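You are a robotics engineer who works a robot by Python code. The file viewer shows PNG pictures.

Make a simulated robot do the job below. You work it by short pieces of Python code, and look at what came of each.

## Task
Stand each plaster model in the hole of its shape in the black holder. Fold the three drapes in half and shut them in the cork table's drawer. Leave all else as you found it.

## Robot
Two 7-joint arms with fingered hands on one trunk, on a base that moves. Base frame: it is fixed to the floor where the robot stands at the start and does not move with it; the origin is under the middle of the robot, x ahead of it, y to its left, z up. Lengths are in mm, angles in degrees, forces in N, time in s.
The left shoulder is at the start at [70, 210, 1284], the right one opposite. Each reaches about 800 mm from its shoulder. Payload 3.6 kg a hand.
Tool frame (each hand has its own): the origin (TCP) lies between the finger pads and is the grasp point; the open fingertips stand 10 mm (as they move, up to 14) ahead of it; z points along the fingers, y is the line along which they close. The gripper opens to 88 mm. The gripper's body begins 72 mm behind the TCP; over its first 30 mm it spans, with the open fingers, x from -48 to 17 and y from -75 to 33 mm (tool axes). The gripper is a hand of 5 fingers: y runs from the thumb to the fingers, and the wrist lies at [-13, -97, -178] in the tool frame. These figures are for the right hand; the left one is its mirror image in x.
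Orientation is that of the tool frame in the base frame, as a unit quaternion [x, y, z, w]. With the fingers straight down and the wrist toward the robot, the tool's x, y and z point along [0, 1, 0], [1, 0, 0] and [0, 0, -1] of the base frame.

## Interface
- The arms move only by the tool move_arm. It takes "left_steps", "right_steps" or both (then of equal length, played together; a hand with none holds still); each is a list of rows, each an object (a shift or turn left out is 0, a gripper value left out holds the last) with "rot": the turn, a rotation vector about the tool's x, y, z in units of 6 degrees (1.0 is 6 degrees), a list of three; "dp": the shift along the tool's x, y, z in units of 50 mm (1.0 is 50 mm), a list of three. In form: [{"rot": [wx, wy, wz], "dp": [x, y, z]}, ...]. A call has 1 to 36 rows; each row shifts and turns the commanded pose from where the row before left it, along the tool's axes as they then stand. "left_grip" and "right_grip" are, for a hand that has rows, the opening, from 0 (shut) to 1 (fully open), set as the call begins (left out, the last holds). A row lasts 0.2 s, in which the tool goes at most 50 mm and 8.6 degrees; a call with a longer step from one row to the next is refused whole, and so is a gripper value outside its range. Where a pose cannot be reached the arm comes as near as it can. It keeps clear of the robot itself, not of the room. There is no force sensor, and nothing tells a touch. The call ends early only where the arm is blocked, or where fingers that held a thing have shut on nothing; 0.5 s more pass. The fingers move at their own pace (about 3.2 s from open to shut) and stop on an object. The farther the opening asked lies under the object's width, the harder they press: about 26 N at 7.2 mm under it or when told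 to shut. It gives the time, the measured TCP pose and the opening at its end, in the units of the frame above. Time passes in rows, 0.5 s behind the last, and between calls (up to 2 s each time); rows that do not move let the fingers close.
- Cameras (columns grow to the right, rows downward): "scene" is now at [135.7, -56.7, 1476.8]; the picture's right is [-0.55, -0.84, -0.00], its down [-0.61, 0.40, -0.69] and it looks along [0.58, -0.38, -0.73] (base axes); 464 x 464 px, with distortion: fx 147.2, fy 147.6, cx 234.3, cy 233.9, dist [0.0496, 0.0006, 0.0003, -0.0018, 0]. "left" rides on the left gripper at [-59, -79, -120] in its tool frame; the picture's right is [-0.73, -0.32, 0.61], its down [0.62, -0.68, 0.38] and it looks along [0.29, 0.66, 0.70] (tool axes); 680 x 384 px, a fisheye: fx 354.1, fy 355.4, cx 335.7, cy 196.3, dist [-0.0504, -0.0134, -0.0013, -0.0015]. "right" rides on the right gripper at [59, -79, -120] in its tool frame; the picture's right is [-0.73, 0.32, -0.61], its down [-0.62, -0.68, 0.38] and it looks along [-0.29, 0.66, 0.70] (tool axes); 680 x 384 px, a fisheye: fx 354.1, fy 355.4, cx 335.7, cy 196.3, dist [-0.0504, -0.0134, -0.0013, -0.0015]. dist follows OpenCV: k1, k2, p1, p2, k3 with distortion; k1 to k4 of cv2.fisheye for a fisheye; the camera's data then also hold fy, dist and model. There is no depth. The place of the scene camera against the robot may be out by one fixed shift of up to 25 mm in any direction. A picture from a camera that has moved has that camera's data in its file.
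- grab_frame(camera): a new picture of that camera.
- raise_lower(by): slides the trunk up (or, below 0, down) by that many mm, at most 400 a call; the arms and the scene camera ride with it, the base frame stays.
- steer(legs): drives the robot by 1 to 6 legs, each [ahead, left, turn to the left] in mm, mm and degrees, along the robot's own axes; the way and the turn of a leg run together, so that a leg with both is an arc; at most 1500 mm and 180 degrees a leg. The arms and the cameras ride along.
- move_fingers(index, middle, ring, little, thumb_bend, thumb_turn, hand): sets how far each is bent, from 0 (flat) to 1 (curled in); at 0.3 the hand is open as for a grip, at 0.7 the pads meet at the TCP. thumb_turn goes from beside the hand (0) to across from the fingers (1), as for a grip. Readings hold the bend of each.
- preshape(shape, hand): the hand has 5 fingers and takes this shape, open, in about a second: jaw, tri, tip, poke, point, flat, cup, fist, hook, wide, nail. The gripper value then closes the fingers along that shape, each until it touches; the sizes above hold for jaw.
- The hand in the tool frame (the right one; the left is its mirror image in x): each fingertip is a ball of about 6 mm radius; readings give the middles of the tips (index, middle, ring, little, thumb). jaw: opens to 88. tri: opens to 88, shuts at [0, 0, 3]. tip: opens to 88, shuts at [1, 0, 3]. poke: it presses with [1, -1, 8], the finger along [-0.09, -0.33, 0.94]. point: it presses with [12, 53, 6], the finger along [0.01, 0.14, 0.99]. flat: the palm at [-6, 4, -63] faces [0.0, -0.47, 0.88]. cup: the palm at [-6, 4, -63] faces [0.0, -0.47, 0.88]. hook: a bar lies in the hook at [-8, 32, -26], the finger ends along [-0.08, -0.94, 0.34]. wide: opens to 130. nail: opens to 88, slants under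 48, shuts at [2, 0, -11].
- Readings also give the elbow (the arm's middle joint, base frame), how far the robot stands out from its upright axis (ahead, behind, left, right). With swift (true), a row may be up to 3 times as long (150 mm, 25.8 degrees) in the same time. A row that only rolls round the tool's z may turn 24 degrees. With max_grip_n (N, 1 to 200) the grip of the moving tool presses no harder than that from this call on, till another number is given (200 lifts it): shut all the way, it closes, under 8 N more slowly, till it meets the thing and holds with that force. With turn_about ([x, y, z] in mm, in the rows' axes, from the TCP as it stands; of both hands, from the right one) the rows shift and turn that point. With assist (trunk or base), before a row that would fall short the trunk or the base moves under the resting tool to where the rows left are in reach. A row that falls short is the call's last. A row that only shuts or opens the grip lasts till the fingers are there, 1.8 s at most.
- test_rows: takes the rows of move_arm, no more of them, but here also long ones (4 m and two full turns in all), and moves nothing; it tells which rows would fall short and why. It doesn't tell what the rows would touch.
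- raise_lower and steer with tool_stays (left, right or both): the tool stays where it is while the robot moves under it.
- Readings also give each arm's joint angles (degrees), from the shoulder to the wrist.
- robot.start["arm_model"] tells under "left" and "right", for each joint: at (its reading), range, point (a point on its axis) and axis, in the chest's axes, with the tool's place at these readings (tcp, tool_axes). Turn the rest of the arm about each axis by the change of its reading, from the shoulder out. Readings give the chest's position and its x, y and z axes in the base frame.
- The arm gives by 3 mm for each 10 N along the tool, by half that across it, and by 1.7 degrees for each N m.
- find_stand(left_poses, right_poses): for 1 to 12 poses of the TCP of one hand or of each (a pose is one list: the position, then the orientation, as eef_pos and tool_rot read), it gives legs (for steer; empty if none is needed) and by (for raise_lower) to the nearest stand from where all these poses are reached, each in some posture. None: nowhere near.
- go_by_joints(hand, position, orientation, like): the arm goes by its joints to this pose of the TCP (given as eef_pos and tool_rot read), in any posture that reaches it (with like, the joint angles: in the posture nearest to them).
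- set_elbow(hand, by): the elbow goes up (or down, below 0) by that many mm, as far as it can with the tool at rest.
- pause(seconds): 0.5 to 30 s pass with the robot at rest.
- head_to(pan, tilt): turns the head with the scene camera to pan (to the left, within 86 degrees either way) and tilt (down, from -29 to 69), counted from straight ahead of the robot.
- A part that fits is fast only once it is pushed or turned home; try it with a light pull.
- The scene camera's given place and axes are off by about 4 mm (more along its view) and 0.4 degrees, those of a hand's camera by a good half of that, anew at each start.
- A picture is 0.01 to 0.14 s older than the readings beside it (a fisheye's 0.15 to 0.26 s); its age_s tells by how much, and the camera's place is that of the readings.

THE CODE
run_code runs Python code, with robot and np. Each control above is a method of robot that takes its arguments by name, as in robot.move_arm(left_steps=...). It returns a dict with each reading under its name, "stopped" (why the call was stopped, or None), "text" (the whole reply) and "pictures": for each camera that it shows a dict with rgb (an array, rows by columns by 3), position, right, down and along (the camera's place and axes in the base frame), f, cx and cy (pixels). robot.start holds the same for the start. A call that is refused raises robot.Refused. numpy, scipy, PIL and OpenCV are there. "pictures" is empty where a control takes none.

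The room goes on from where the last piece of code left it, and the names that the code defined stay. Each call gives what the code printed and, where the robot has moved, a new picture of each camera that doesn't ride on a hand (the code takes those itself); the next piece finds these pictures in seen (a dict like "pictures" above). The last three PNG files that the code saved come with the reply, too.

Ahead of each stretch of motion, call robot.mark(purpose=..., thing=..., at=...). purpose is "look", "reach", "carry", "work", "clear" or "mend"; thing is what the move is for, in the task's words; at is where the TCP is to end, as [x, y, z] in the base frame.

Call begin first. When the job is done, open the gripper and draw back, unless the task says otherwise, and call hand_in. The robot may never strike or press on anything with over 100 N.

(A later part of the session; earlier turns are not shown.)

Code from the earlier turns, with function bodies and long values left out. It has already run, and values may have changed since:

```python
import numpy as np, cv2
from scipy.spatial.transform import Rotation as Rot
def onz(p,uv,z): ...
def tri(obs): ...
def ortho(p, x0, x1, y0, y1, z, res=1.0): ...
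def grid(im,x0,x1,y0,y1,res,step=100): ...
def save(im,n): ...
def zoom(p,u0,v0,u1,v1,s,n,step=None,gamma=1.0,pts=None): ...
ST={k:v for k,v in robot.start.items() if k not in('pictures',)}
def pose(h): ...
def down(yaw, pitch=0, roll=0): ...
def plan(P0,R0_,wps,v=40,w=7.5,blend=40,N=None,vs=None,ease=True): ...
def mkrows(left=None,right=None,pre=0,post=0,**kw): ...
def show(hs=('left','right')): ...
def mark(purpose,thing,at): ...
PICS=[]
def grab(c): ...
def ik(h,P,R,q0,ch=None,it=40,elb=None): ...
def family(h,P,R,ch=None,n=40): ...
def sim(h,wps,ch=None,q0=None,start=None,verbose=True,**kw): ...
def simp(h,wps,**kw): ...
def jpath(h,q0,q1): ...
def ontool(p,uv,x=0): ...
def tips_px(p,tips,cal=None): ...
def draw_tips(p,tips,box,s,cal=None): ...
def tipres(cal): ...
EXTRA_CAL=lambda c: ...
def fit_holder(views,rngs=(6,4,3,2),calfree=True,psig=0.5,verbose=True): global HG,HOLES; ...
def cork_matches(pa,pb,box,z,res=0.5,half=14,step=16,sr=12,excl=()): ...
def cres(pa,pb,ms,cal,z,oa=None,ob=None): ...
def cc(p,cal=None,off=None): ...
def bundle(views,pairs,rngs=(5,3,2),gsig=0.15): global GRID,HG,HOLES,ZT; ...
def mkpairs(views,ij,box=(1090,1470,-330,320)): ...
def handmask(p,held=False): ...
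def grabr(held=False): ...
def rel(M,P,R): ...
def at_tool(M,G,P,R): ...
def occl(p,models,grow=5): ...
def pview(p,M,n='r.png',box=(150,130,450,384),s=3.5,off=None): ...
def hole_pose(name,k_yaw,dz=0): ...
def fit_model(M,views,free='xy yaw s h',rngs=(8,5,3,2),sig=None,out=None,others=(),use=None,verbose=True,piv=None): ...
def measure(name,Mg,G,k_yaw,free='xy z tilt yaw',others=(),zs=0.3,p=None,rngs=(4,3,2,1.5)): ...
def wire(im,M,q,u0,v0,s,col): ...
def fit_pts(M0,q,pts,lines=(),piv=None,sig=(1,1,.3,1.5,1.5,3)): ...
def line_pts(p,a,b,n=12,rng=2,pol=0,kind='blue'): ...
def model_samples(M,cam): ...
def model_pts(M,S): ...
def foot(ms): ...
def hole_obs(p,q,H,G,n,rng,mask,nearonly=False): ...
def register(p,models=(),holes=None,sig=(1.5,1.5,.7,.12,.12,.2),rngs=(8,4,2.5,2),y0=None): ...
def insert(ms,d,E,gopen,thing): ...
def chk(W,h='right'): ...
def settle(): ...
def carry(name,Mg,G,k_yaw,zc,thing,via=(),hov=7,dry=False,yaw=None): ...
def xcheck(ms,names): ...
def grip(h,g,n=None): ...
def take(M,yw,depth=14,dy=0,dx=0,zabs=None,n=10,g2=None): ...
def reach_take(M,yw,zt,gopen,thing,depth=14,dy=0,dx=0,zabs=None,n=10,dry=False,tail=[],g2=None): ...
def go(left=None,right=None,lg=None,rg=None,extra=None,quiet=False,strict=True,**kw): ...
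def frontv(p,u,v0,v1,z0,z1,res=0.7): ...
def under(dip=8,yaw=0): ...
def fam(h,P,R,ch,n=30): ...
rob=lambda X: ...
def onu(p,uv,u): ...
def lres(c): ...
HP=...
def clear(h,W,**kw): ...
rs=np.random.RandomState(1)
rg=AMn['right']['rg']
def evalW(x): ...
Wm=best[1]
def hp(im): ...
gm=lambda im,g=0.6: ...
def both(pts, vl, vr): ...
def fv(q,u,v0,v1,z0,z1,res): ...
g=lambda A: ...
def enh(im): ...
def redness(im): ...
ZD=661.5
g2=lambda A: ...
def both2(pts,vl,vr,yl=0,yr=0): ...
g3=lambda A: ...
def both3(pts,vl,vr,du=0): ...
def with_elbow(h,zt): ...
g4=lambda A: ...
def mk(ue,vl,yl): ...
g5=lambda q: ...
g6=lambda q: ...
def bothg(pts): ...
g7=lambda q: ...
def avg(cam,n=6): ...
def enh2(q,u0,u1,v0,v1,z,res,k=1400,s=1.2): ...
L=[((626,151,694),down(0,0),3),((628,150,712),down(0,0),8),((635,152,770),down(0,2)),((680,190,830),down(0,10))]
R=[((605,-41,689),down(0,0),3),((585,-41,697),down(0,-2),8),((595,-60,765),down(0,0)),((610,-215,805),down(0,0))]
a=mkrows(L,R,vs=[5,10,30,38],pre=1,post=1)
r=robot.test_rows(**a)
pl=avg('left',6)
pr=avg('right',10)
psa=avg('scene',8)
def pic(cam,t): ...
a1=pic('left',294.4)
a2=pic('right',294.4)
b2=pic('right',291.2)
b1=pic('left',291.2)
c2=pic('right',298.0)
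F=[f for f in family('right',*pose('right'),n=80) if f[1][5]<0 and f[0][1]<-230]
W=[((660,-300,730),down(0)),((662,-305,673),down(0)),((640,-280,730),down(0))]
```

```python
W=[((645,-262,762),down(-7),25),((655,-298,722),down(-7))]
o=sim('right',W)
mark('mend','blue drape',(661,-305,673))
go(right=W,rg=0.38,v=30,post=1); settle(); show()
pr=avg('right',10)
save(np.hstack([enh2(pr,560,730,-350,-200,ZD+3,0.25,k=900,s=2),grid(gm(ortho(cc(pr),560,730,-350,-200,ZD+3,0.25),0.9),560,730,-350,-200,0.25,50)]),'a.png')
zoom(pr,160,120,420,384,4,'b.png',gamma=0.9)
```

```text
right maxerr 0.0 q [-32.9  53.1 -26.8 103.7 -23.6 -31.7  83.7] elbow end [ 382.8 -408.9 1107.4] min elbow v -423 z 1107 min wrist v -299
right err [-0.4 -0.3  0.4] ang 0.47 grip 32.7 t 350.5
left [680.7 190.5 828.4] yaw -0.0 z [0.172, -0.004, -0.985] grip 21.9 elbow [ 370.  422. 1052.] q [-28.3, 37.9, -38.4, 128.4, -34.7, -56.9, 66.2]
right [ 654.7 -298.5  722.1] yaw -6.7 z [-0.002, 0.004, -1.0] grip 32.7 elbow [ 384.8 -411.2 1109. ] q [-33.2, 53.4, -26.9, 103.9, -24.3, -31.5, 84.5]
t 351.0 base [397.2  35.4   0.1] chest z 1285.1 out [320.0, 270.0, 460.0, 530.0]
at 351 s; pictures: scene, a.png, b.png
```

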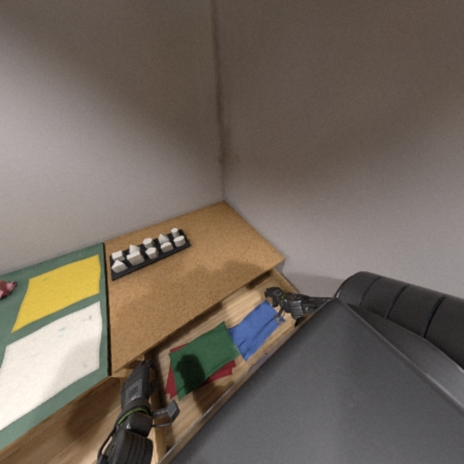

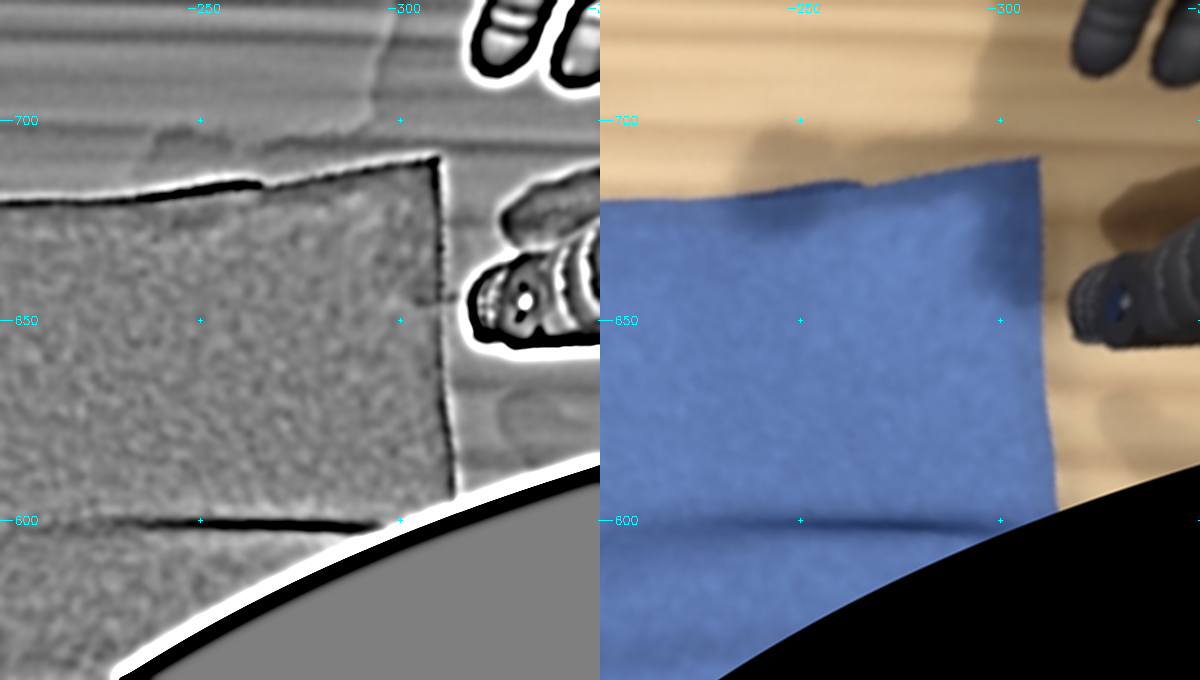

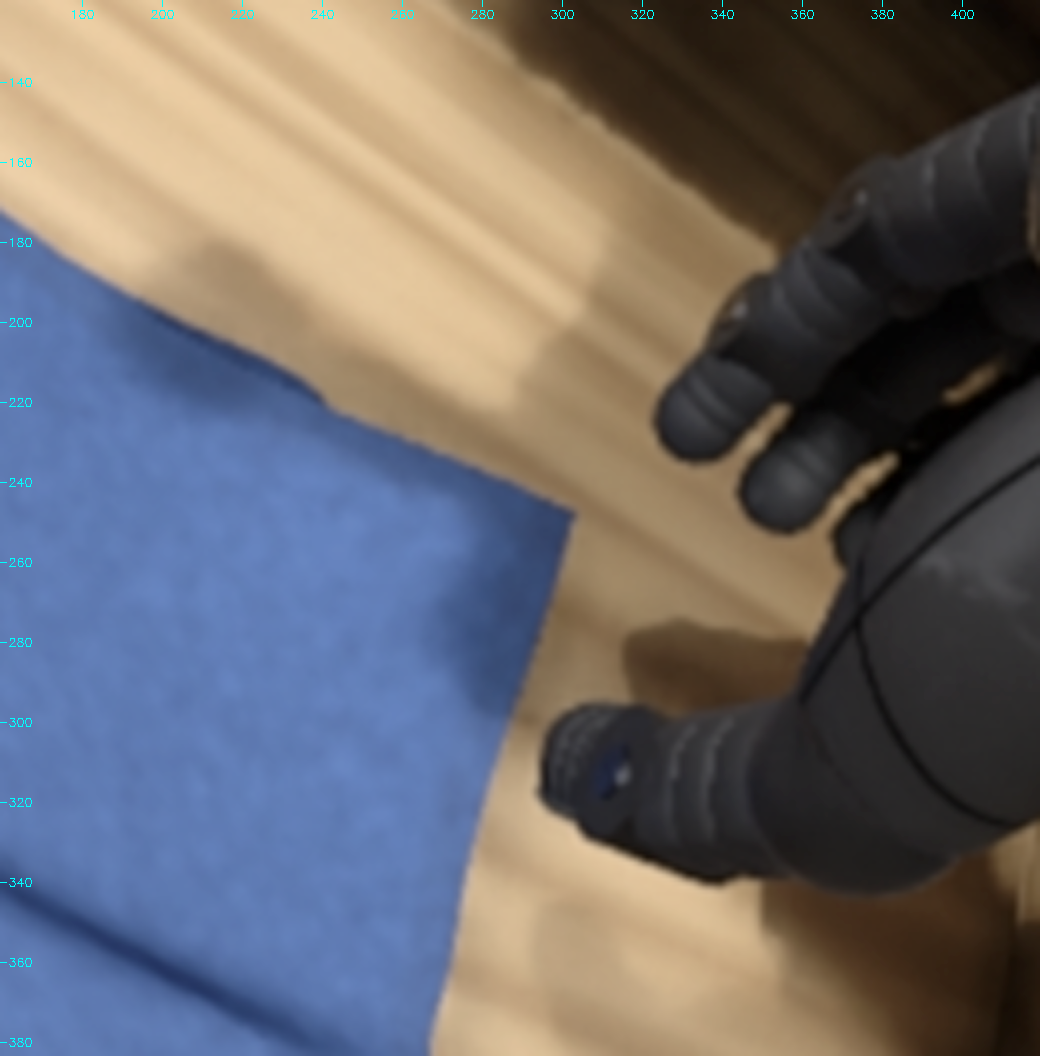

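```python
V={'now':cc(pr),'302':cc(pic('right',301.9)),'298':cc(pic('right',298.0)),'349':cc(pic('right',348.8)),'L302':cc(pic('left',301.9))}
for k,q in V.items(): print(k,np.round(q['position']))
def edge_u(q,v,z,u0=655,u1=715):
    im=ortho(q,u0,u1,v-2,v+2,z,0.25).astype(float)+3
    b=np.log(im[...,2]/im[...,0]).mean(1); us=np.arange(u1,u0,-0.25)
    lo,hi=np.median(b[:20]),np.median(b[-20:]); 
    i=np.argmax(b>(lo+hi)/2); return us[i]
for v in(-90,-140,-170,-200,-230,-255,-272,-285,-300):
    o=[]
    for k in('302','298','349','L302'):
        zs=np.arange(655,690,1.); d=np.array([edge_u(V['now'],v,z)-edge_u(V[k],v,z) for z in zs]); c=np.polyfit(zs,d,1); o.append('%s %.1f (slope %.2f)'%(k,-c[1]/c[0],c[0]))
    print(v,o,edge_u(V['now'],v,665))
print(tri([(V['now'],(303,247.5)),(V['302'],(282.5,256.5))]), tri([(V['now'],(303,247.5)),(V['298'],(383,166.5))]),tri([(V['302'],(282.5,256.5)),(V['298'],(383,166.5))]))
```

```text
now [ 582. -228.  843.]
302 [ 544. -218.  939.]
298 [ 517. -230.  801.]
349 [ 531. -153.  925.]
L302 [ 520. -108.  926.]
-90 ['302 657.3 (slope 0.07)', '298 606.3 (slope -0.59)', '349 664.7 (slope 0.21)', 'L302 660.6 (slope 0.28)'] 676.75
-140 ['302 675.3 (slope -0.08)', '298 660.4 (slope -0.66)', '349 670.7 (slope -0.05)', 'L302 695.6 (slope -0.06)'] 676.75
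-170 ['302 670.0 (slope -0.04)', '298 666.6 (slope -0.97)', '349 661.6 (slope 0.05)', 'L302 650.8 (slope 0.09)'] 678.0
-200 ['302 665.7 (slope -0.06)', '298 667.4 (slope -1.04)', '349 657.2 (slope 0.00)', 'L302 608.9 (slope 0.03)'] 679.25
-230 ['302 665.0 (slope -0.05)', '298 670.7 (slope -0.60)', '349 264.0 (slope 0.00)', 'L302 335.7 (slope 0.00)'] 680.25
-255 ['302 670.8 (slope -0.06)', '298 658.3 (slope 0.24)', '349 653.8 (slope 0.04)', 'L302 633.0 (slope 0.05)'] 684.0
-272 ['302 676.0 (slope -0.05)', '298 673.0 (slope 0.64)', '349 663.5 (slope -0.07)', 'L302 753.4 (slope -0.01)'] 684.0
-285 ['302 679.2 (slope -0.04)', '298 675.2 (slope 0.65)', '349 663.5 (slope -1.16)', 'L302 725.9 (slope -0.02)'] 686.5
-300 ['302 681.7 (slope -0.05)', '298 676.1 (slope 0.70)', '349 658.6 (slope -0.20)', 'L302 668.6 (slope -0.42)'] 689.25
(array([ 680.2, -301.5,  681.9]), [0.4, 0.2]) (array([ 685.4, -304.9,  673.6]), [0.4, 0.4]) (array([ 683.7, -303.9,  674.8]), [0.0, 0.1])
at 351 s; pictures: none, as the robot has not moved
```

```python
Rc=down(-40,-28)
W=[((683.5,-301,705),Rc,8),((683.5,-301,683),Rc,2),((670.5,-290,683),Rc)]
simp('right',W)
a=mkrows(None,W,vs=[15,8,6],post=0); r=robot.test_rows(**a); print(r['text'][:100]); assert 'every row' in r['text']
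mark('mend','blue drape',W[-1][0])
go(right=W,vs=[15,8,6],post=1)
P,R_=pose('right'); print(np.round(P+np.array(ST['right_fingertips'])@R_.T,1))
pr=grab('right'); save(pr['rgb'],'a.png'); zoom(pr,200,160,440,384,4,'b.png',gamma=0.8)
```

```text
[ 684. -301.  705.] yaw  -40 err 0.0 q [ -8.  53. -37.  93.  31. -54.  75.] elb [ 462. -405. 1085.] margin j6 27
   [ 684. -301.  683.] yaw  -40 err 0.0 q [ -7.  50. -38.  88.  30. -52.  73.] elb [ 465. -394. 1072.] margin j6 29
   [ 670. -290.  683.] yaw  -40 err 0.0 q [ -9.  50. -38.  90.  27. -52.  76.] elb [ 457. -394. 1072.] margin j6 29
every row is in reach
right fingertips at the last pose, as now bent (base frame): [[544.0, -515.0, 
right err [ 0.4 -0.4  0.1] ang 0.54 grip 33.0 t 354.2
[[ 688.4 -298.5  668.7]
 [ 677.8 -310.7  669.9]
 [ 671.3 -320.9  671.9]
 [ 668.8 -335.2  681.4]
 [ 655.  -275.8  691.4]]
at 354 s; pictures: scene, a.png, b.png
```

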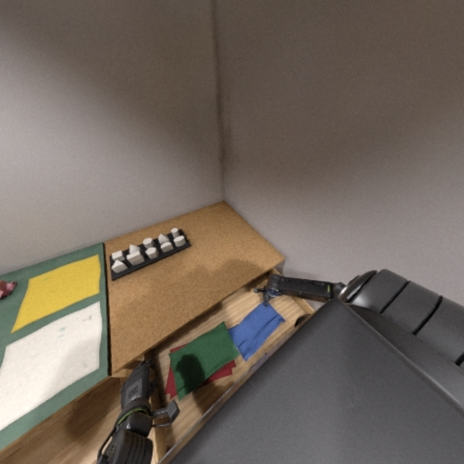

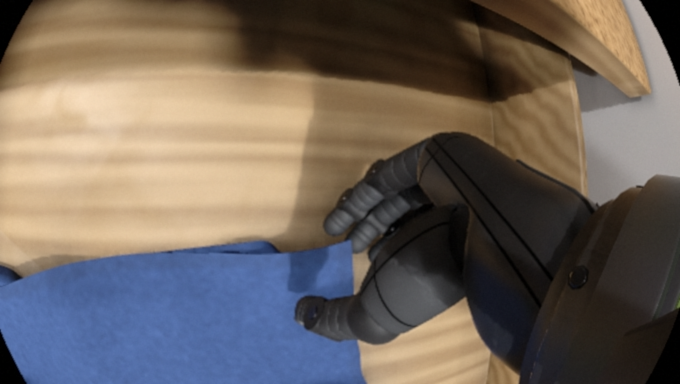

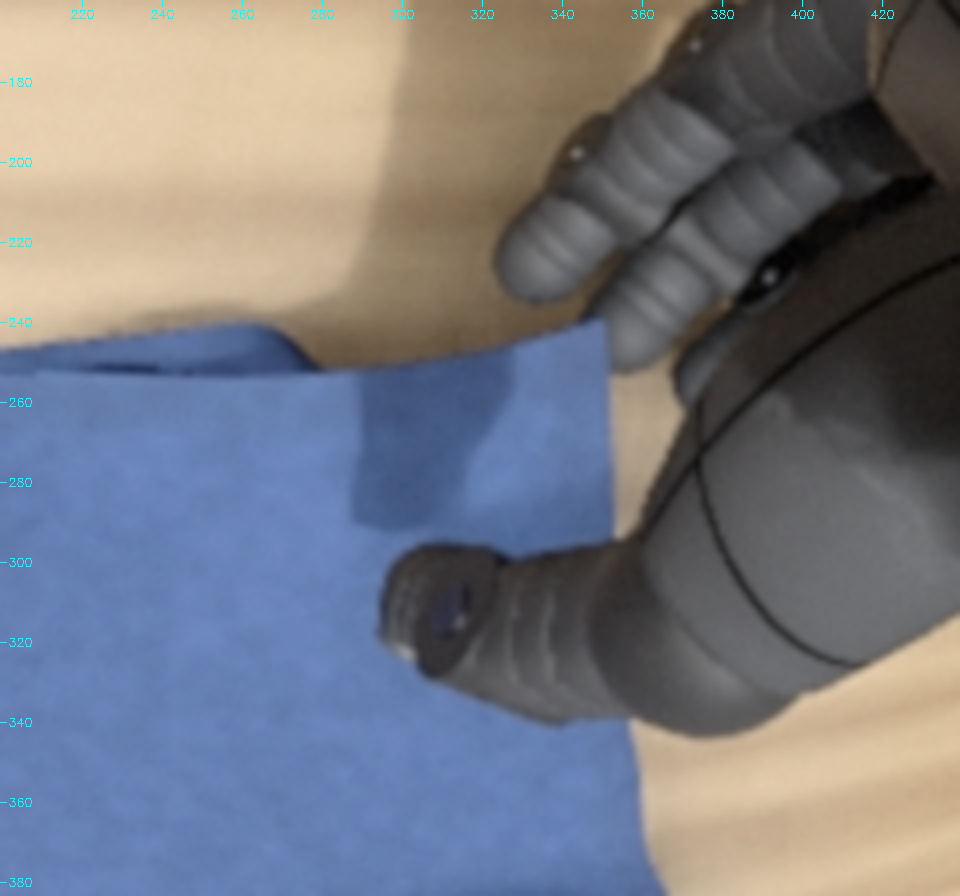

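```python
QR=cc(pr); print(QR['position'])
for z in(672,677,682): print(z,np.round(onz(QR,np.array([[350,240],[310,250],[278,252],[353,295],[262,241],[278,251]]),z)[:,:2]).tolist())
```

```text
[ 701.5 -232.8  827.4]
672 [[681.0, -306.0], [678.0, -285.0], [679.0, -270.0], [653.0, -306.0], [684.0, -262.0], [679.0, -270.0]]
677 [[682.0, -303.0], [679.0, -283.0], [679.0, -268.0], [655.0, -304.0], [685.0, -262.0], [680.0, -268.0]]
682 [[683.0, -301.0], [680.0, -282.0], [680.0, -267.0], [656.0, -302.0], [685.0, -261.0], [680.0, -267.0]]
at 354 s; pictures: none, as the robot has not moved
```

```python
mark('mend','blue drape',(658,-280,728))
go(right=[((669.5,-293,683.5),Rc)],rg=0.0,v=1.2,ease=False,post=3,extra={'max_grip_n':200})
print(ST['right_fingertips'])
pr=grab('right'); A=zoom(pr,200,160,440,384,3,None,gamma=0.8)
go(right=[((667,-290,700),Rc),((655,-280,728),Rc)],v=9,post=2); settle()
pr=grab('right'); save(pr['rgb'],'a.png'); save(np.hstack([A,zoom(pr,200,160,440,384,3,None,gamma=0.8)]),'b.png'); print(ST['right_fingertips'])
```

```text
right err [-0.5  0.1 -0.7] ang 0.21 grip 0.0 t 355.9
[[5.9, 1.4, 2.3], [-10.3, 0.1, 3.7], [-22.9, -1.2, 1.1], [-36.2, 1.0, -10.0], [-0.7, -7.5, 4.3]]
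right err [0.1 0.1 0.4] ang 0.29 grip 0.0 t 358.6
[[5.9, 0.2, 3.9], [-10.3, 0.1, 3.7], [-22.9, -1.2, 1.1], [-34.7, -0.3, -10.4], [-0.7, -3.6, 2.7]]
at 360 s; pictures: scene, a.png, b.png
```

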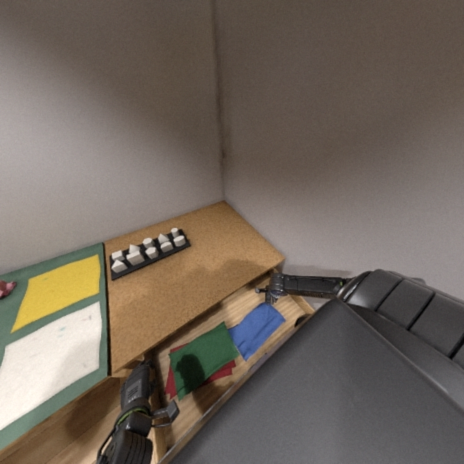

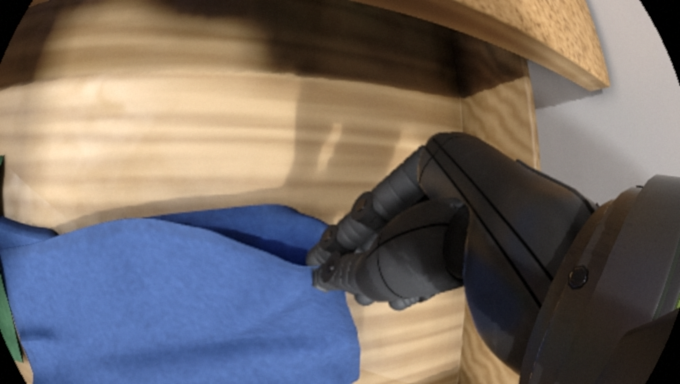

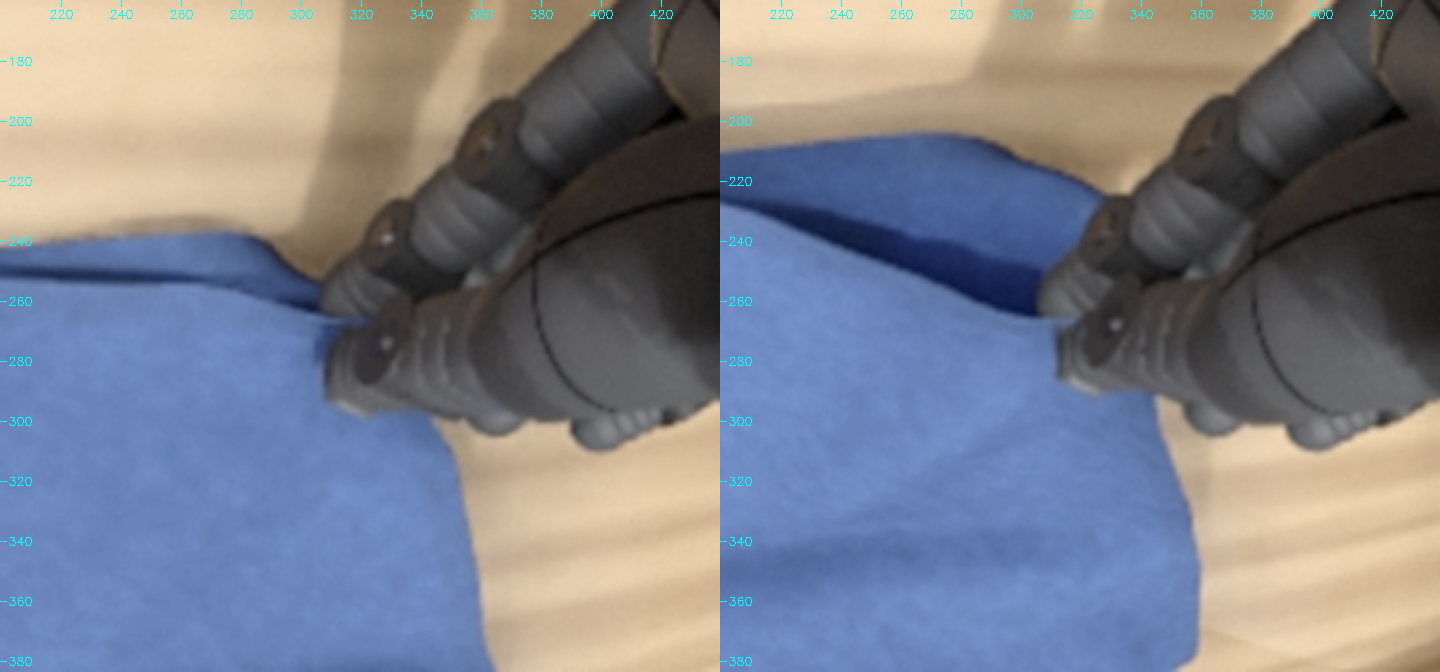

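```python
pr=avg('right',8); QR=cc(pr)
for z in(664,672): print(z,np.round(onz(QR,np.array([[160,215],[230,207],[275,204],[300,213],[330,222]]),z)[:,:2]).tolist())
save(grid(gm(ortho(QR,560,730,-350,-50,ZD+5,0.28),0.8),560,730,-350,-50,0.28,20),'a.png')
zoom(pr,220,170,400,300,6,'b.png',gamma=0.7)
```

```text
664 [[679.0, -201.0], [683.0, -243.0], [684.0, -271.0], [678.0, -286.0], [671.0, -306.0]]
672 [[679.0, -201.0], [683.0, -242.0], [684.0, -269.0], [678.0, -284.0], [672.0, -303.0]]
at 363 s; pictures: a.png, b.png
```

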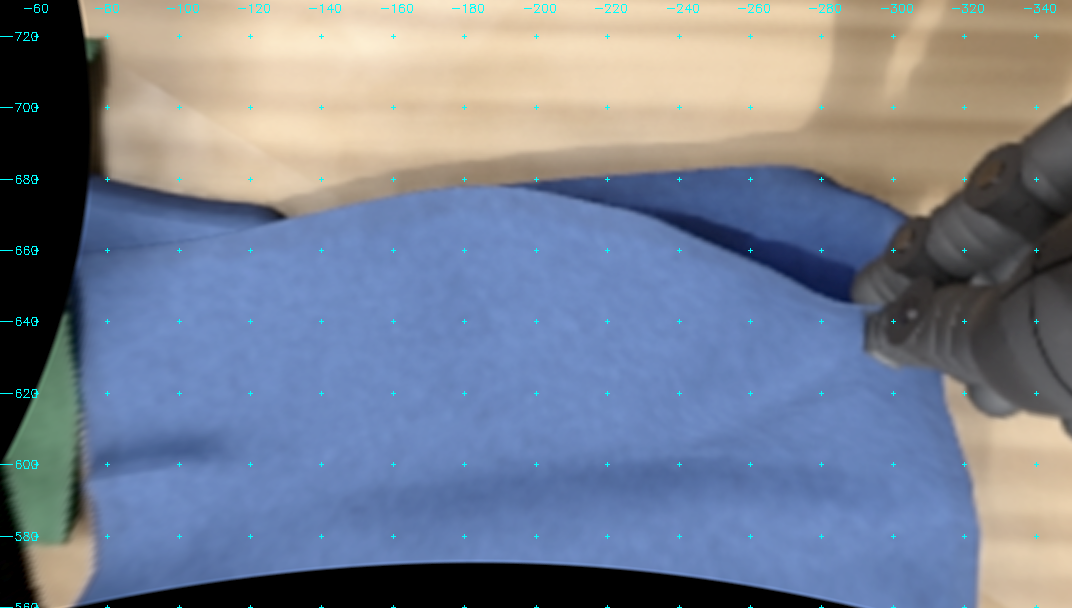

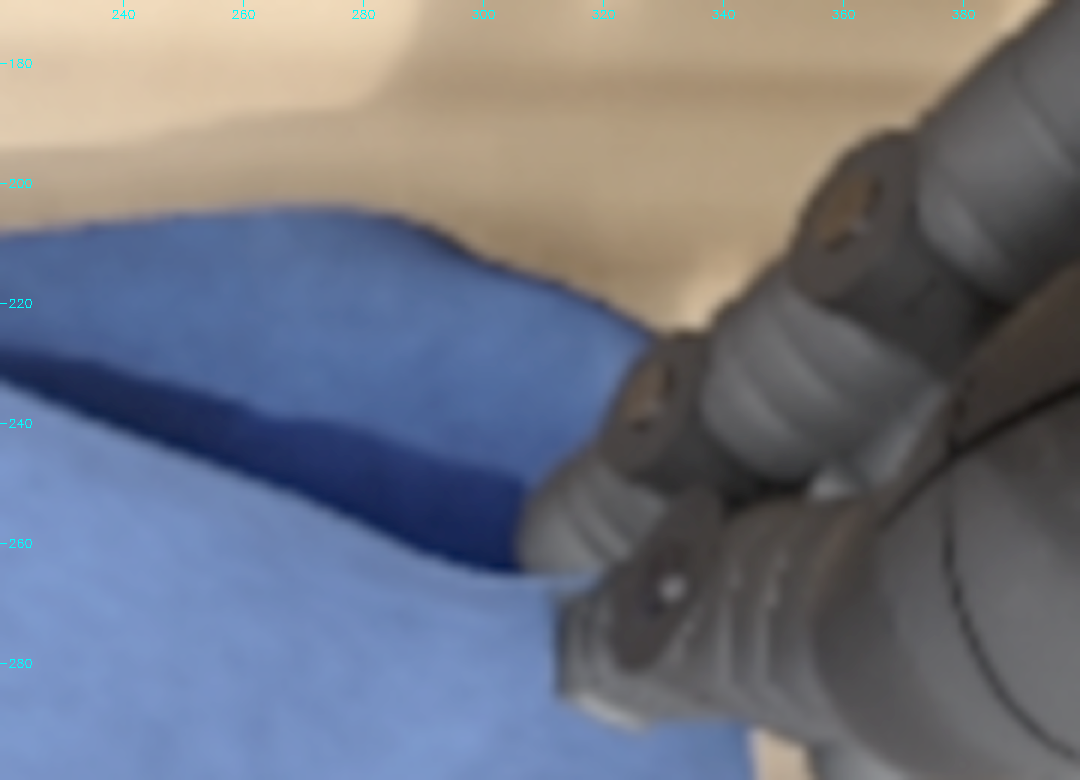

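```python
mark('mend','blue drape',(673,-297,687))
go(right=[((668,-292,702),Rc),((673,-297,687),Rc)],v=10,post=0)
mark('clear','blue drape',(690,-290,745))
go(right=[((684,-306,689),Rc,5),((688,-308,712),Rc),((680,-290,748),Rc)],rg=0.3,vs=[6,14,25],pre=1,post=1,extra={'max_grip_n':200}); settle()
pr=avg('right',8); QR=cc(pr); save(pr['rgb'],'b.png')
save(grid(gm(ortho(QR,530,730,-350,-30,ZD+5,0.3),0.8),530,730,-350,-30,0.3,20),'a.png'); show()
```

```text
right err [0.2 0.7 0.8] ang 0.32 grip 0.0 t 364.4
right err [-0.3  0.6 -0.5] ang 0.53 grip 27.9 t 367.4
left [680.9 190.5 828.3] yaw -0.0 z [0.172, -0.004, -0.985] grip 21.9 elbow [ 370.  422. 1051.] q [-28.3, 38.0, -38.4, 128.6, -34.6, -57.1, 66.0]
right [ 679.8 -289.5  747.4] yaw -39.7 z [-0.362, 0.295, -0.884] grip 27.9 elbow [ 453.8 -422.3 1103. ] q [-12.5, 57.1, -32.3, 105.5, 30.3, -60.9, 78.8]
t 367.9 base [397.2  35.4   0.1] chest z 1283.9 out [340.0, 270.0, 460.0, 540.0]
at 368 s; pictures: scene, b.png, a.png
```

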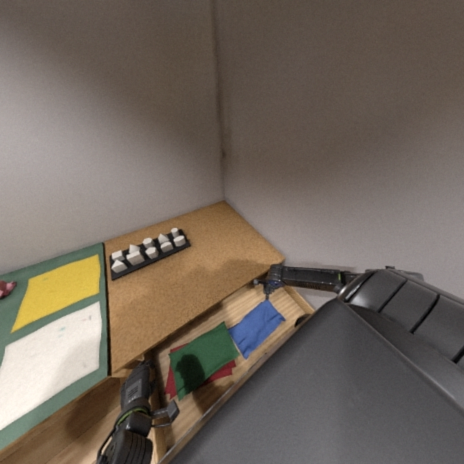

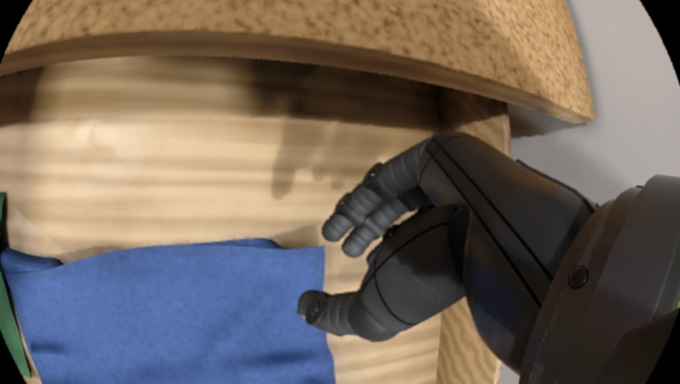

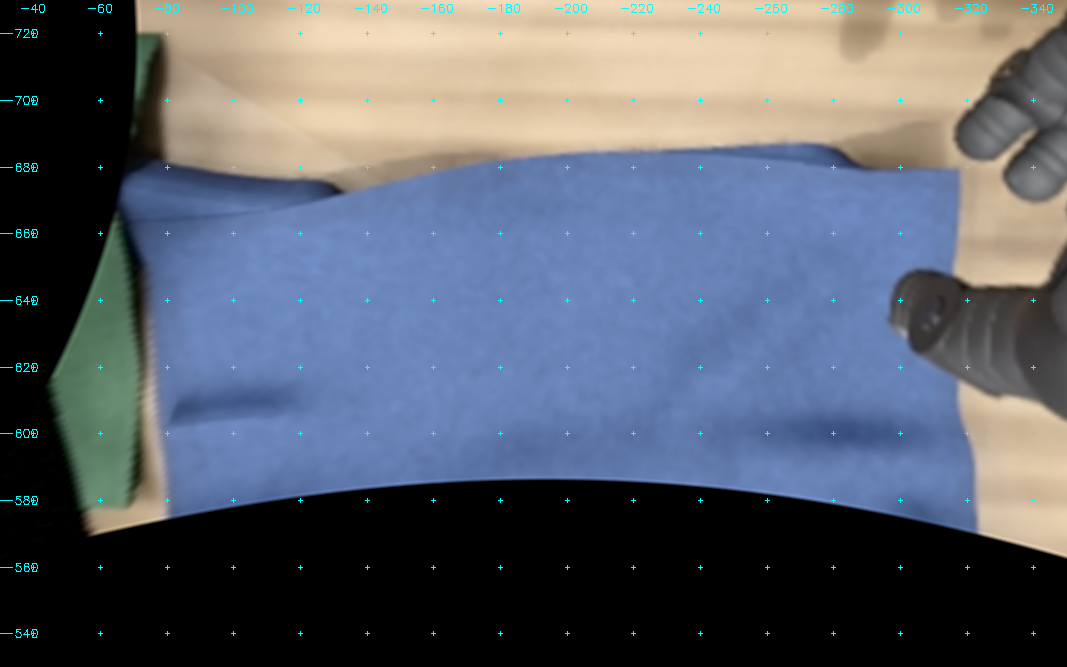

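```python
st0=pose('right'); q00=np.array(ST['right_joint angles'],float)
Rend=under(14,11)
print(np.degrees(Rot.from_matrix(st0[1].T@Rend).magnitude()))
base_R=[Wm[1][1],Wm[0][1]]
def evalC(x,ret=False):
    Ra=Rot.from_rotvec(np.radians(x[0:3])).as_matrix()@base_R[0]; Rb=Rot.from_rotvec(np.radians(x[3:6])).as_matrix()@base_R[1]
    W=[((690+x[6],-190+x[7],845),Ra,70),((570+x[8],-135+x[9],850),Rb,70),((418,-146,800),Rend,25)]
    o=sim('right',W,verbose=False,v=45,w=8.4); seq=plan(*st0,W,v=45,w=8.4)
    Q=np.array([a[0] for a in o]); E=np.array([a[2][3] for a in o]); mg=np.minimum(Q-rg[:,0],rg[:,1]-Q).min()
    pen=0
    for (P,R),oo in zip(seq,o):
        X=np.r_[P+HP@R.T]; rad=np.array([8]*5+[25]+[8]*4+[48])
        m=(X[:,0]>465-rad)&(X[:,0]<510+rad); pen+=np.maximum(0,765+rad[m]-X[m,2]).sum()
        m=(X[:,0]>760-rad); pen+=np.maximum(0,795+rad[m]-X[m,2]).sum()
    ang=sum(np.degrees(Rot.from_matrix(a.T@b).magnitude()) for a,b in((st0[1],Ra),(Ra,Rb),(Rb,Rend)))
    c=ang/8.4+max(0,5-mg)+max(0,-428-E[:,1].min())*0.3+10*max(0,max(a[1] for a in o)-0.5)+0.01*np.abs(x[6:]).sum()+max(0,Q[:,5].max()+27)+0.2*max(0,np.abs(np.diff(Q,axis=0)).max()-15)+0.1*pen+0.05*np.abs(Q[-1]-[-60,44,-50,107,-90,-50,-68]).max()
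    return c,W,Q[-1],len(o),mg,E[:,1].min(),pen
x=np.zeros(10); bestC=evalC(x); print(bestC[0],bestC[2:])
for k in range(260):
    y=x+rs.randn(10)*np.array([8]*6+[20]*4)*(rs.rand(10)<0.4); r=evalC(y)
    if r[0]<bestC[0]: bestC=r;x=y
print(bestC[0],bestC[2:],x)
WC=bestC[1]; clear('right',WC,v=45,w=8.4)
```

```text
134.14568376187478
36.679944430923555 (array([-65.6,  39.1, -42.2, 107.8, -93.6, -43.6, -69.9]), 33, np.float64(0.3968451055816189), np.float64(-427.7144580110657), np.float64(0.0))
30.448224747783755 (array([-26.3,  50.6, -94.4, 107.8, -73.8, -74.6, -66. ]), 30, np.float64(6.438743046860978), np.float64(-427.0137900175702), np.float64(0.0)) [-31.2   4.5   4.8 -21.1  19.5  -9.2  12.9  -0.5   1.4   0.4]
[ 681. -286.  751.] low [ 706. -299.  731.] maxu [ 740. -308.  801.] elb [ 453. -420. 1103.] q [-12.  57. -33. 107.  27. -61.  78.] 0
[ 682. -278.  758.] low [ 710. -289.  740.] maxu [ 742. -290.  812.] elb [ 453. -420. 1103.] q [-12.  57. -35. 110.  20. -63.  77.] 0
[ 684. -271.  766.] low [ 714. -279.  749.] maxu [ 742. -272.  823.] elb [ 453. -420. 1103.] q [-12.  57. -38. 113.  14. -64.  75.] 0
[ 686. -263.  773.] low [ 717. -269.  759.] maxu [ 741. -254.  832.] elb [ 452. -419. 1102.] q [-12.  57. -40. 116.   7. -66.  72.] 0
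[ 688. -256.  781.] low [ 720. -259.  768.] maxu [ 738. -236.  841.] elb [ 452. -418. 1101.] q [-11.  57. -42. 118.   1. -67.  70.] 0
[ 689. -248.  788.] low [ 722. -248.  776.] maxu [ 734. -220.  849.] elb [ 452. -418. 1100.] q [-11.  57. -45. 121.  -5. -67.  67.] 0
[ 691. -241.  795.] low [ 724. -237.  785.] maxu [ 732. -266.  875.] elb [ 451. -417. 1099.] q [-11.  57. -47. 122. -11. -68.  63.] 0
[ 693. -234.  802.] low [ 726. -226.  793.] maxu [ 732. -248.  885.] elb [ 451. -417. 1099.] q [-11.  57. -50. 124. -17. -67.  60.] 0
[ 693. -226.  809.] low [ 725. -216.  801.] maxu [ 732. -239.  815.] elb [ 450. -418. 1100.] q [-11.  57. -52. 125. -23. -67.  56.] 0
[ 693. -219.  815.] low [ 724. -206.  808.] maxu [ 732. -227.  824.] elb [ 449. -419. 1102.] q [-11.  58. -55. 125. -29. -65.  53.] 0
[ 692. -213.  821.] low [ 721. -196.  814.] maxu [ 731. -215.  832.] elb [ 447. -421. 1104.] q [-11.  59. -57. 126. -35. -64.  49.] 0
[ 690. -206.  826.] low [ 717. -186.  819.] maxu [ 729. -204.  838.] elb [ 446. -423. 1107.] q [-12.  59. -59. 126. -41. -62.  46.] 0
[ 687. -200.  830.] low [ 712. -178.  823.] maxu [ 725. -192.  844.] elb [ 445. -425. 1111.] q [-12.  60. -61. 126. -46. -60.  44.] 0
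[ 683. -194.  835.] low [ 706. -169.  827.] maxu [ 719. -180.  849.] elb [ 444. -427. 1114.] q [-12.  61. -63. 126. -51. -58.  40.] 0
[ 676. -187.  839.] low [ 697. -161.  829.] maxu [ 711. -168.  852.] elb [ 444. -426. 1112.] q [-12.  61. -66. 127. -53. -59.  32.] 0
[ 668. -180.  843.] low [ 687. -153.  830.] maxu [ 701. -157.  854.] elb [ 443. -424. 1110.] q [-12.  60. -68. 127. -55. -60.  25.] 0
[ 659. -174.  845.] low [ 675. -147.  830.] maxu [ 689. -147.  855.] elb [ 441. -423. 1109.] q [-12.  60. -70. 127. -58. -60.  18.] 0
[ 648. -168.  847.] low [ 662. -141.  829.] maxu [ 675. -137.  854.] elb [ 439. -422. 1108.] q [-12.  60. -73. 127. -60. -60.  11.] 0
[ 636. -162.  848.] low [ 648. -136.  828.] maxu [ 660. -129.  852.] elb [ 436. -421. 1107.] q [-12.  59. -75. 127. -63. -61.   4.] 0
[ 624. -157.  848.] low [ 633. -132.  825.] maxu [ 644. -121.  849.] elb [ 433. -421. 1107.] q [-13.  59. -77. 127. -65. -61.  -3.] 0
[ 611. -153.  848.] low [ 619. -129.  823.] maxu [ 627. -115.  845.] elb [ 430. -420. 1106.] q [-13.  59. -79. 126. -67. -61.  -9.] 0
[ 598. -149.  847.] low [ 604. -127.  820.] maxu [ 611. -110.  841.] elb [ 427. -420. 1106.] q [-14.  59. -81. 125. -69. -62. -16.] 0
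[ 585. -145.  846.] low [ 590. -127.  817.] maxu [ 595. -107.  836.] elb [ 424. -419. 1107.] q [-15.  59. -83. 124. -71. -62. -23.] 0
[ 572. -143.  844.] low [ 576. -127.  813.] maxu [ 580. -165.  870.] elb [ 422. -419. 1107.] q [-15.  59. -85. 124. -72. -62. -30.] 0
[ 546. -140.  839.] low [ 548. -127.  807.] maxu [ 555. -157.  868.] elb [ 414. -416. 1105.] q [-17.  58. -87. 122. -73. -64. -38.] 0
[ 518. -139.  832.] low [ 518. -130.  799.] maxu [ 529. -152.  862.] elb [ 404. -412. 1103.] q [-19.  57. -89. 120. -73. -66. -45.] 0
[ 489. -141.  823.] low [ 489. -136.  789.] maxu [ 501. -150.  854.] elb [ 395. -408. 1100.] q [-21.  55. -91. 117. -74. -68. -51.] 0
[ 461. -143.  814.] low [ 460. -142.  779.] maxu [ 474. -147.  846.] elb [ 385. -402. 1097.] q [-23.  54. -93. 114. -74. -71. -57.] 0
[ 432. -145.  805.] low [ 431. -148.  770.] maxu [ 446. -145.  836.] elb [ 375. -395. 1093.] q [-25.  52. -94. 110. -74. -73. -63.] 0
[ 418. -146.  800.] low [ 417. -151.  766.] maxu [ 432. -143.  832.] elb [ 369. -390. 1091.] q [-26.  51. -94. 108. -74. -75. -66.] 0
at 368 s; pictures: none, as the robot has not moved
```

```python
qe,e,pts=ik('right',(418,-146,800),Rend,np.array([-55,44,-55,107,90,51,112.])); print(qe,e)
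P1=(670,-255,830); R1_=down(-45,-25)
q1_=simp('right',[(P1,R1_)])
JP=jpath('right',q1_,qe)
for i,(P,R,pts) in enumerate(JP[::2]):
    X=P+HP@R.T
    print(i,np.round(P),'z',np.round(R[:,2],2),'y',np.round(R[:,1],2),'low',np.round(X[X[:,2].argmin()]),'maxu',np.round(X[X[:,0].argmax()]),'minv',np.round(X[X[:,1].argmin()]),'elb',np.round(pts[3]))
simp('right',[((413,-126,705),under(8,10)),((447,-114,703),under(8,9)),((540,-116,703),under(8,4)),((777.5,-117.5,703.3),under(8,0))],q0=qe,start=(np.array([418,-146,800.]),Rend))
```

```text
[-57.2  44.7 -54.3 107.8  92.5  52.3 110. ] 0.00192959327744505
   [ 670 -255  830] yaw  -45 err 0.2 q [-17.  63. -27. 126.  28. -75.  94.] elb [ 447. -438. 1132.] margin j6 6
0 [ 670. -255.  830.] z [-0.3  0.3 -0.9] y [ 0.6 -0.6 -0.4] low [ 684. -281.  810.] maxu [ 725. -286.  881.] minv [ 679. -332.  881.] elb [ 447. -438. 1132.]
1 [ 633. -198.  807.] z [-0.3  0.5 -0.8] y [ 0.6 -0.5 -0.6] low [ 645. -219.  780.] maxu [ 689. -243.  845.] minv [ 640. -286.  837.] elb [ 432. -433. 1125.]
2 [ 600. -147.  799.] z [-0.3  0.7 -0.6] y [ 0.5 -0.4 -0.8] low [ 597. -171.  766.] maxu [ 652. -204.  822.] minv [ 594. -243.  978.] elb [ 417. -427. 1120.]
3 [ 573. -103.  802.] z [-0.2  0.9 -0.4] y [ 0.4 -0.3 -0.9] low [ 565. -119.  764.] maxu [ 618. -165.  937.] minv [ 559. -235.  956.] elb [ 400. -421. 1116.]
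4 [553. -72. 810.] z [-0.1  1.  -0.2] y [ 0.3 -0.2 -0.9] low [542. -79. 771.] maxu [ 592. -165.  928.] minv [ 522. -227.  938.] elb [ 383. -414. 1114.]
5 [541. -55. 818.] z [ 0.1  1.  -0.1] y [ 0.2 -0.1 -1. ] low [526. -53. 780.] maxu [ 564. -172.  918.] minv [ 482. -218.  925.] elb [ 366. -408. 1114.]
6 [530. -52. 822.] z [ 0.4  0.9 -0. ] y [ 0.1 -0.1 -1. ] low [ 463. -103.  783.] maxu [541. -50. 789.] minv [ 440. -208.  917.] elb [ 348. -401. 1116.]
7 [517. -62. 820.] z [0.6 0.8 0. ] y [ 0. -0. -1.] low [437. -92. 784.] maxu [526. -61. 786.] minv [ 397. -197.  914.] elb [ 330. -393. 1120.]
8 [496. -83. 813.] z [ 0.8  0.6 -0. ] y [-0.1  0.  -1. ] low [502. -83. 779.] maxu [502. -80. 847.] minv [ 444. -205.  894.] elb [ 313. -386. 1126.]
9 [ 463. -113.  805.] z [ 0.9  0.4 -0.1] y [-0.1 -0.  -1. ] low [ 466. -115.  770.] maxu [ 474. -110.  837.] minv [ 391. -215.  895.] elb [ 296. -378. 1133.]
10 [ 418. -146.  800.] z [ 0.9  0.2 -0.2] y [-0.2 -0.1 -1. ] low [ 417. -151.  766.] maxu [ 432. -143.  832.] minv [ 334. -223.  906.] elb [ 279. -370. 1143.]
   [ 413 -126  705] yaw -170 err 0.0 q [-43.  29. -59.  76.  77.  54. 131.] elb [ 286. -299. 1070.] margin j1 11
   [ 447 -114  703] yaw -171 err 0.0 q [-42.  28. -57.  79.  81.  50. 126.] elb [ 291. -295. 1063.] margin j1 24
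   [ 540 -116  703] yaw -176 err 0.0 q [-38.  27. -49.  87.  95.  43. 113.] elb [ 309. -290. 1048.] margin j1 25
   [ 778. -118.  703.] yaw  180 err 0.0 q [-11.  20. -42.  82. 136.  36.  79.] elb [ 432. -260.  992.] margin j5 28
at 368 s; pictures: none, as the robot has not moved
```

```python
JP=jpath('right',q00,qe)
lift=np.interp(np.arange(21),[0,4,8,14,18,20],[0,50,55,35,18,0])
WC=[(JP[i][0]+[0,0,lift[i]],JP[i][1],25) for i in(4,8,11,14,17)]+[((418,-144,797),Rend,20),((412,-124,705),under(8,10))]
clear('right',WC,v=42,w=8.4,vs=[42]*6+[30])
a=mkrows(None,WC,vs=[42]*6+[30],w=8.4,post=1); r=robot.test_rows(**a); print(len(a['right_steps']),r['text'][:300])
```

```text
[ 670. -273.  752.] low [ 684. -296.  730.] maxu [ 728. -305.  798.] elb [ 447. -423. 1107.] q [-15.  58. -31. 107.  33. -59.  80.] 0
[ 649. -240.  762.] low [ 662. -261.  737.] maxu [ 706. -281.  803.] elb [ 433. -426. 1114.] q [-20.  59. -30. 111.  37. -55.  84.] 0
[ 628. -207.  772.] low [ 630. -235.  743.] maxu [ 683. -256.  807.] elb [ 420. -428. 1120.] q [-25.  59. -28. 115.  40. -49.  86.] 0
[ 608. -175.  782.] low [ 609. -199.  749.] maxu [ 659. -231.  809.] elb [ 406. -427. 1123.] q [-29.  59. -27. 117.  43. -43.  89.] 0
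[ 594. -153.  789.] low [ 592. -174.  754.] maxu [ 640. -217.  809.] elb [ 391. -424. 1125.] q [-34.  58. -26. 119.  45. -38.  92.] 0
[ 580. -131.  797.] low [ 575. -148.  760.] maxu [ 620. -201.  809.] elb [ 375. -419. 1125.] q [-38.  56. -25. 119.  47. -33.  94.] 0
[ 566. -110.  804.] low [ 559. -123.  766.] maxu [ 599. -184.  808.] elb [ 359. -412. 1125.] q [-42.  54. -25. 120.  49. -27.  95.] 0
[554. -96. 810.] low [ 545. -104.  771.] maxu [ 579. -173.  806.] elb [ 343. -405. 1126.] q [-45.  52. -26. 119.  51. -21.  96.] 0
[545. -86. 814.] low [534. -90. 775.] maxu [561. -89. 783.] elb [ 328. -397. 1127.] q [-49.  50. -26. 119.  53. -16.  98.] 0
[536. -80. 818.] low [524. -79. 779.] maxu [551. -82. 786.] elb [ 318. -393. 1130.] q [-51.  49. -28. 118.  57.  -9.  98.] 0
[527. -77. 821.] low [514. -73. 782.] maxu [541. -80. 788.] elb [ 302. -383. 1134.] q [-54.  46. -27. 117.  59.  -4. 100.] 0
[519. -78. 822.] low [505. -70. 784.] maxu [530. -81. 789.] elb [ 288. -376. 1138.] q [-57.  44. -28. 116.  61.   2. 102.] 0
[509. -83. 823.] low [495. -70. 786.] maxu [519. -85. 789.] elb [ 282. -373. 1143.] q [-59.  44. -30. 115.  63.   8. 105.] 0
[497. -90. 821.] low [483. -75. 785.] maxu [505. -93. 788.] elb [ 263. -359. 1150.] q [-63.  40. -29. 114.  65.  12. 106.] 0
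[484. -99. 819.] low [471. -82. 784.] maxu [ 490. -102.  785.] elb [ 249. -349. 1157.] q [-66.  38. -29. 113.  66.  17. 108.] 0
[ 469. -110.  815.] low [ 466. -102.  780.] maxu [ 477. -105.  848.] elb [ 254. -355. 1158.] q [-65.  40. -34. 112.  75.  26. 106.] 0
[ 448. -124.  808.] low [ 445. -116.  773.] maxu [ 459. -120.  840.] elb [ 255. -355. 1157.] q [-64.  40. -39. 110.  81.  35. 107.] 0
[ 428. -137.  800.] low [ 427. -143.  765.] maxu [ 441. -134.  831.] elb [ 252. -351. 1156.] q [-64.  39. -42. 108.  85.  42. 109.] 0
[ 417. -140.  778.] low [ 413. -131.  743.] maxu [ 430. -137.  809.] elb [ 248. -335. 1142.] q [-62.  36. -44. 101.  83.  44. 115.] 0
[ 415. -133.  749.] low [ 413. -125.  714.] maxu [ 427. -131.  781.] elb [ 253. -317. 1117.] q [-56.  32. -46.  92.  77.  45. 122.] 0
[ 413. -127.  720.] low [ 412. -118.  685.] maxu [ 424. -125.  752.] elb [ 262. -297. 1092.] q [-51.  28. -49.  81.  72.  47. 129.] 0
[ 412. -124.  705.] low [ 414. -129.  670.] maxu [ 423. -122.  738.] elb [ 268. -286. 1079.] q [-48.  26. -51.  76.  70.  49. 133.] 0
23 every row is in reach
right fingertips at the last pose, as now bent (base frame): [[345.0, -262.0, 685.0], [348.0, -248.0, 685.0], [347.0, -234.0, 685.0], [339.0, -221.0, 685.0], [350.0, -258.0, 724.0]]
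at 368 s; pictures: scene
```

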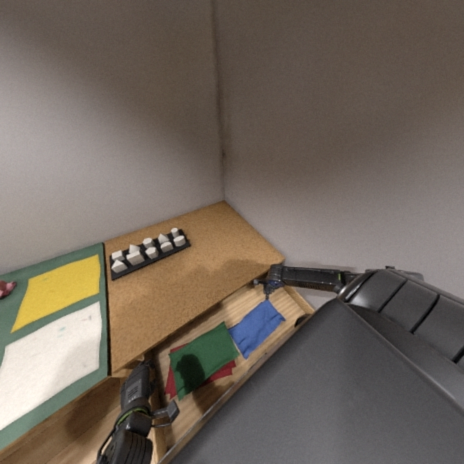

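```python
mark('reach','drawer handle',(447,-114,703))
go(right=WC[:-1],rg=0.5,v=42,w=8.4,post=1); settle(); show()
pr=grab('right'); save(pr['rgb'],'a.png')
QR=cc(pr); old=cc(PICS[85])
f=lambda q:grid(gm(ortho(q,400,520,-220,0,704.5,0.3),0.8),400,520,-220,0,0.3,20)
save(np.vstack([f(QR),f(old)]),'b.png')
```

```text
right err [0.6 0.6 0.6] ang 0.52 grip 43.2 t 372.7
left [679.9 190.9 828.6] yaw -0.0 z [0.172, -0.004, -0.985] grip 21.9 elbow [ 370.  422. 1051.] q [-28.3, 37.9, -38.4, 128.5, -34.6, -56.9, 66.1]
right [ 418.6 -143.4  797.6] yaw -167.8 z [0.955, 0.18, -0.238] grip 43.2 elbow [ 242.1 -340.7 1161. ] q [-66.3, 36.7, -40.4, 106.7, 84.6, 42.2, 110.1]
t 373.2 base [397.2  35.4   0.1] chest z 1284.8 out [320.0, 270.0, 460.0, 460.0]
at 373 s; pictures: scene, a.png, b.png
```

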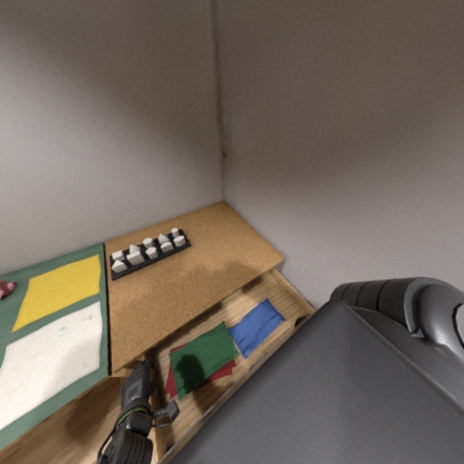

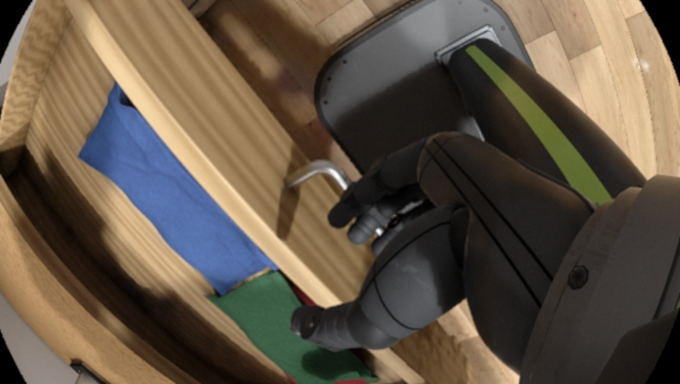

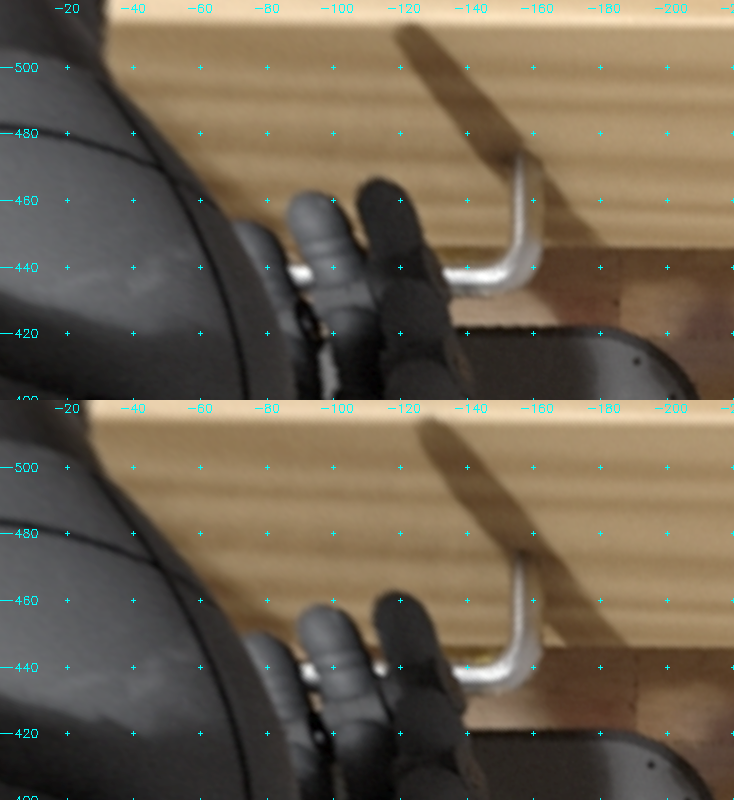

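```python
W=[((410,-126,712),under(8,10),10),((442.5,-115,703.3),under(8,9))]
a=mkrows(None,W,vs=[30,12],post=0); r=robot.test_rows(**a); print(r['text'][:200]); assert 'every row' in r['text']
mark('reach','drawer handle',W[-1][0])
go(right=W,vs=[30,12],post=0)
grip('right',0.0); show()
pr=grab('right'); save(pr['rgb'],'a.png')
WP=[((540,-116.5,703.3),under(8,4),30),((750,-117.5,703.3),under(8,0),0),((779,-117.5,703.3),under(8,0))]
simp('right',WP); a=mkrows(None,WP,vs=[24,26,7]); r=robot.test_rows(**a); print(len(a['right_steps']),r['text'][:200])
```

```text
every row is in reach
right fingertips at the last pose, as now bent (base frame): [[374.0, -264.0, 675.0], [377.0, -250.0, 675.0], [377.0, -236.0, 675.0], [369.0, -222.0, 675.0], [382.0, -260.0, 730.
right err [ 0.2  0.2 -0.8] ang 0.39 grip 43.2 t 375.0
right width 0.0 tips [[4.9, 1.4, 3.6], [-8.9, 2.2, 3.5], [1.0, -6.3, 2.0]] t 377.5
left [680.  190.8 828.7] yaw 0.1 z [0.172, -0.004, -0.985] grip 21.9 elbow [ 370.  422. 1052.] q [-28.4, 38.0, -38.4, 128.5, -34.7, -56.9, 66.2]
right [ 443.8 -115.   701.6] yaw -169.7 z [0.976, 0.167, -0.139] grip 0.0 elbow [ 282.8 -288.7 1069. ] q [-44.3, 26.3, -52.3, 78.1, 76.0, 47.5, 127.6]
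t 377.5 base [397.2  35.4   0.1] chest z 1284.9 out [320.0, 270.0, 460.0, 400.0]
   [ 540. -116.  703.] yaw -176 err 0.0 q [-41.  24. -43.  87.  91.  38. 112.] elb [ 294. -277. 1053.] margin j1 22
   [ 750. -118.  703.] yaw  180 err 0.0 q [-18.  18. -37.  85. 131.  33.  77.] elb [ 400. -250.  995.] margin j1 26
   [ 779. -118.  703.] yaw  180 err 0.0 q [-13.  18. -37.  82. 136.  33.  74.] elb [ 422. -248.  990.] margin j5 28
18 every row is in reach
right fingertips at the last pose, as now bent (base frame): [[690.0, -385.0, 701.0], [694.0, -373.0, 702.0], [695.0, -357.0, 696.0], [692.0, -342.0, 702.0], [691.0, -382.0, 709.
at 377 s; pictures: scene, a.png
```

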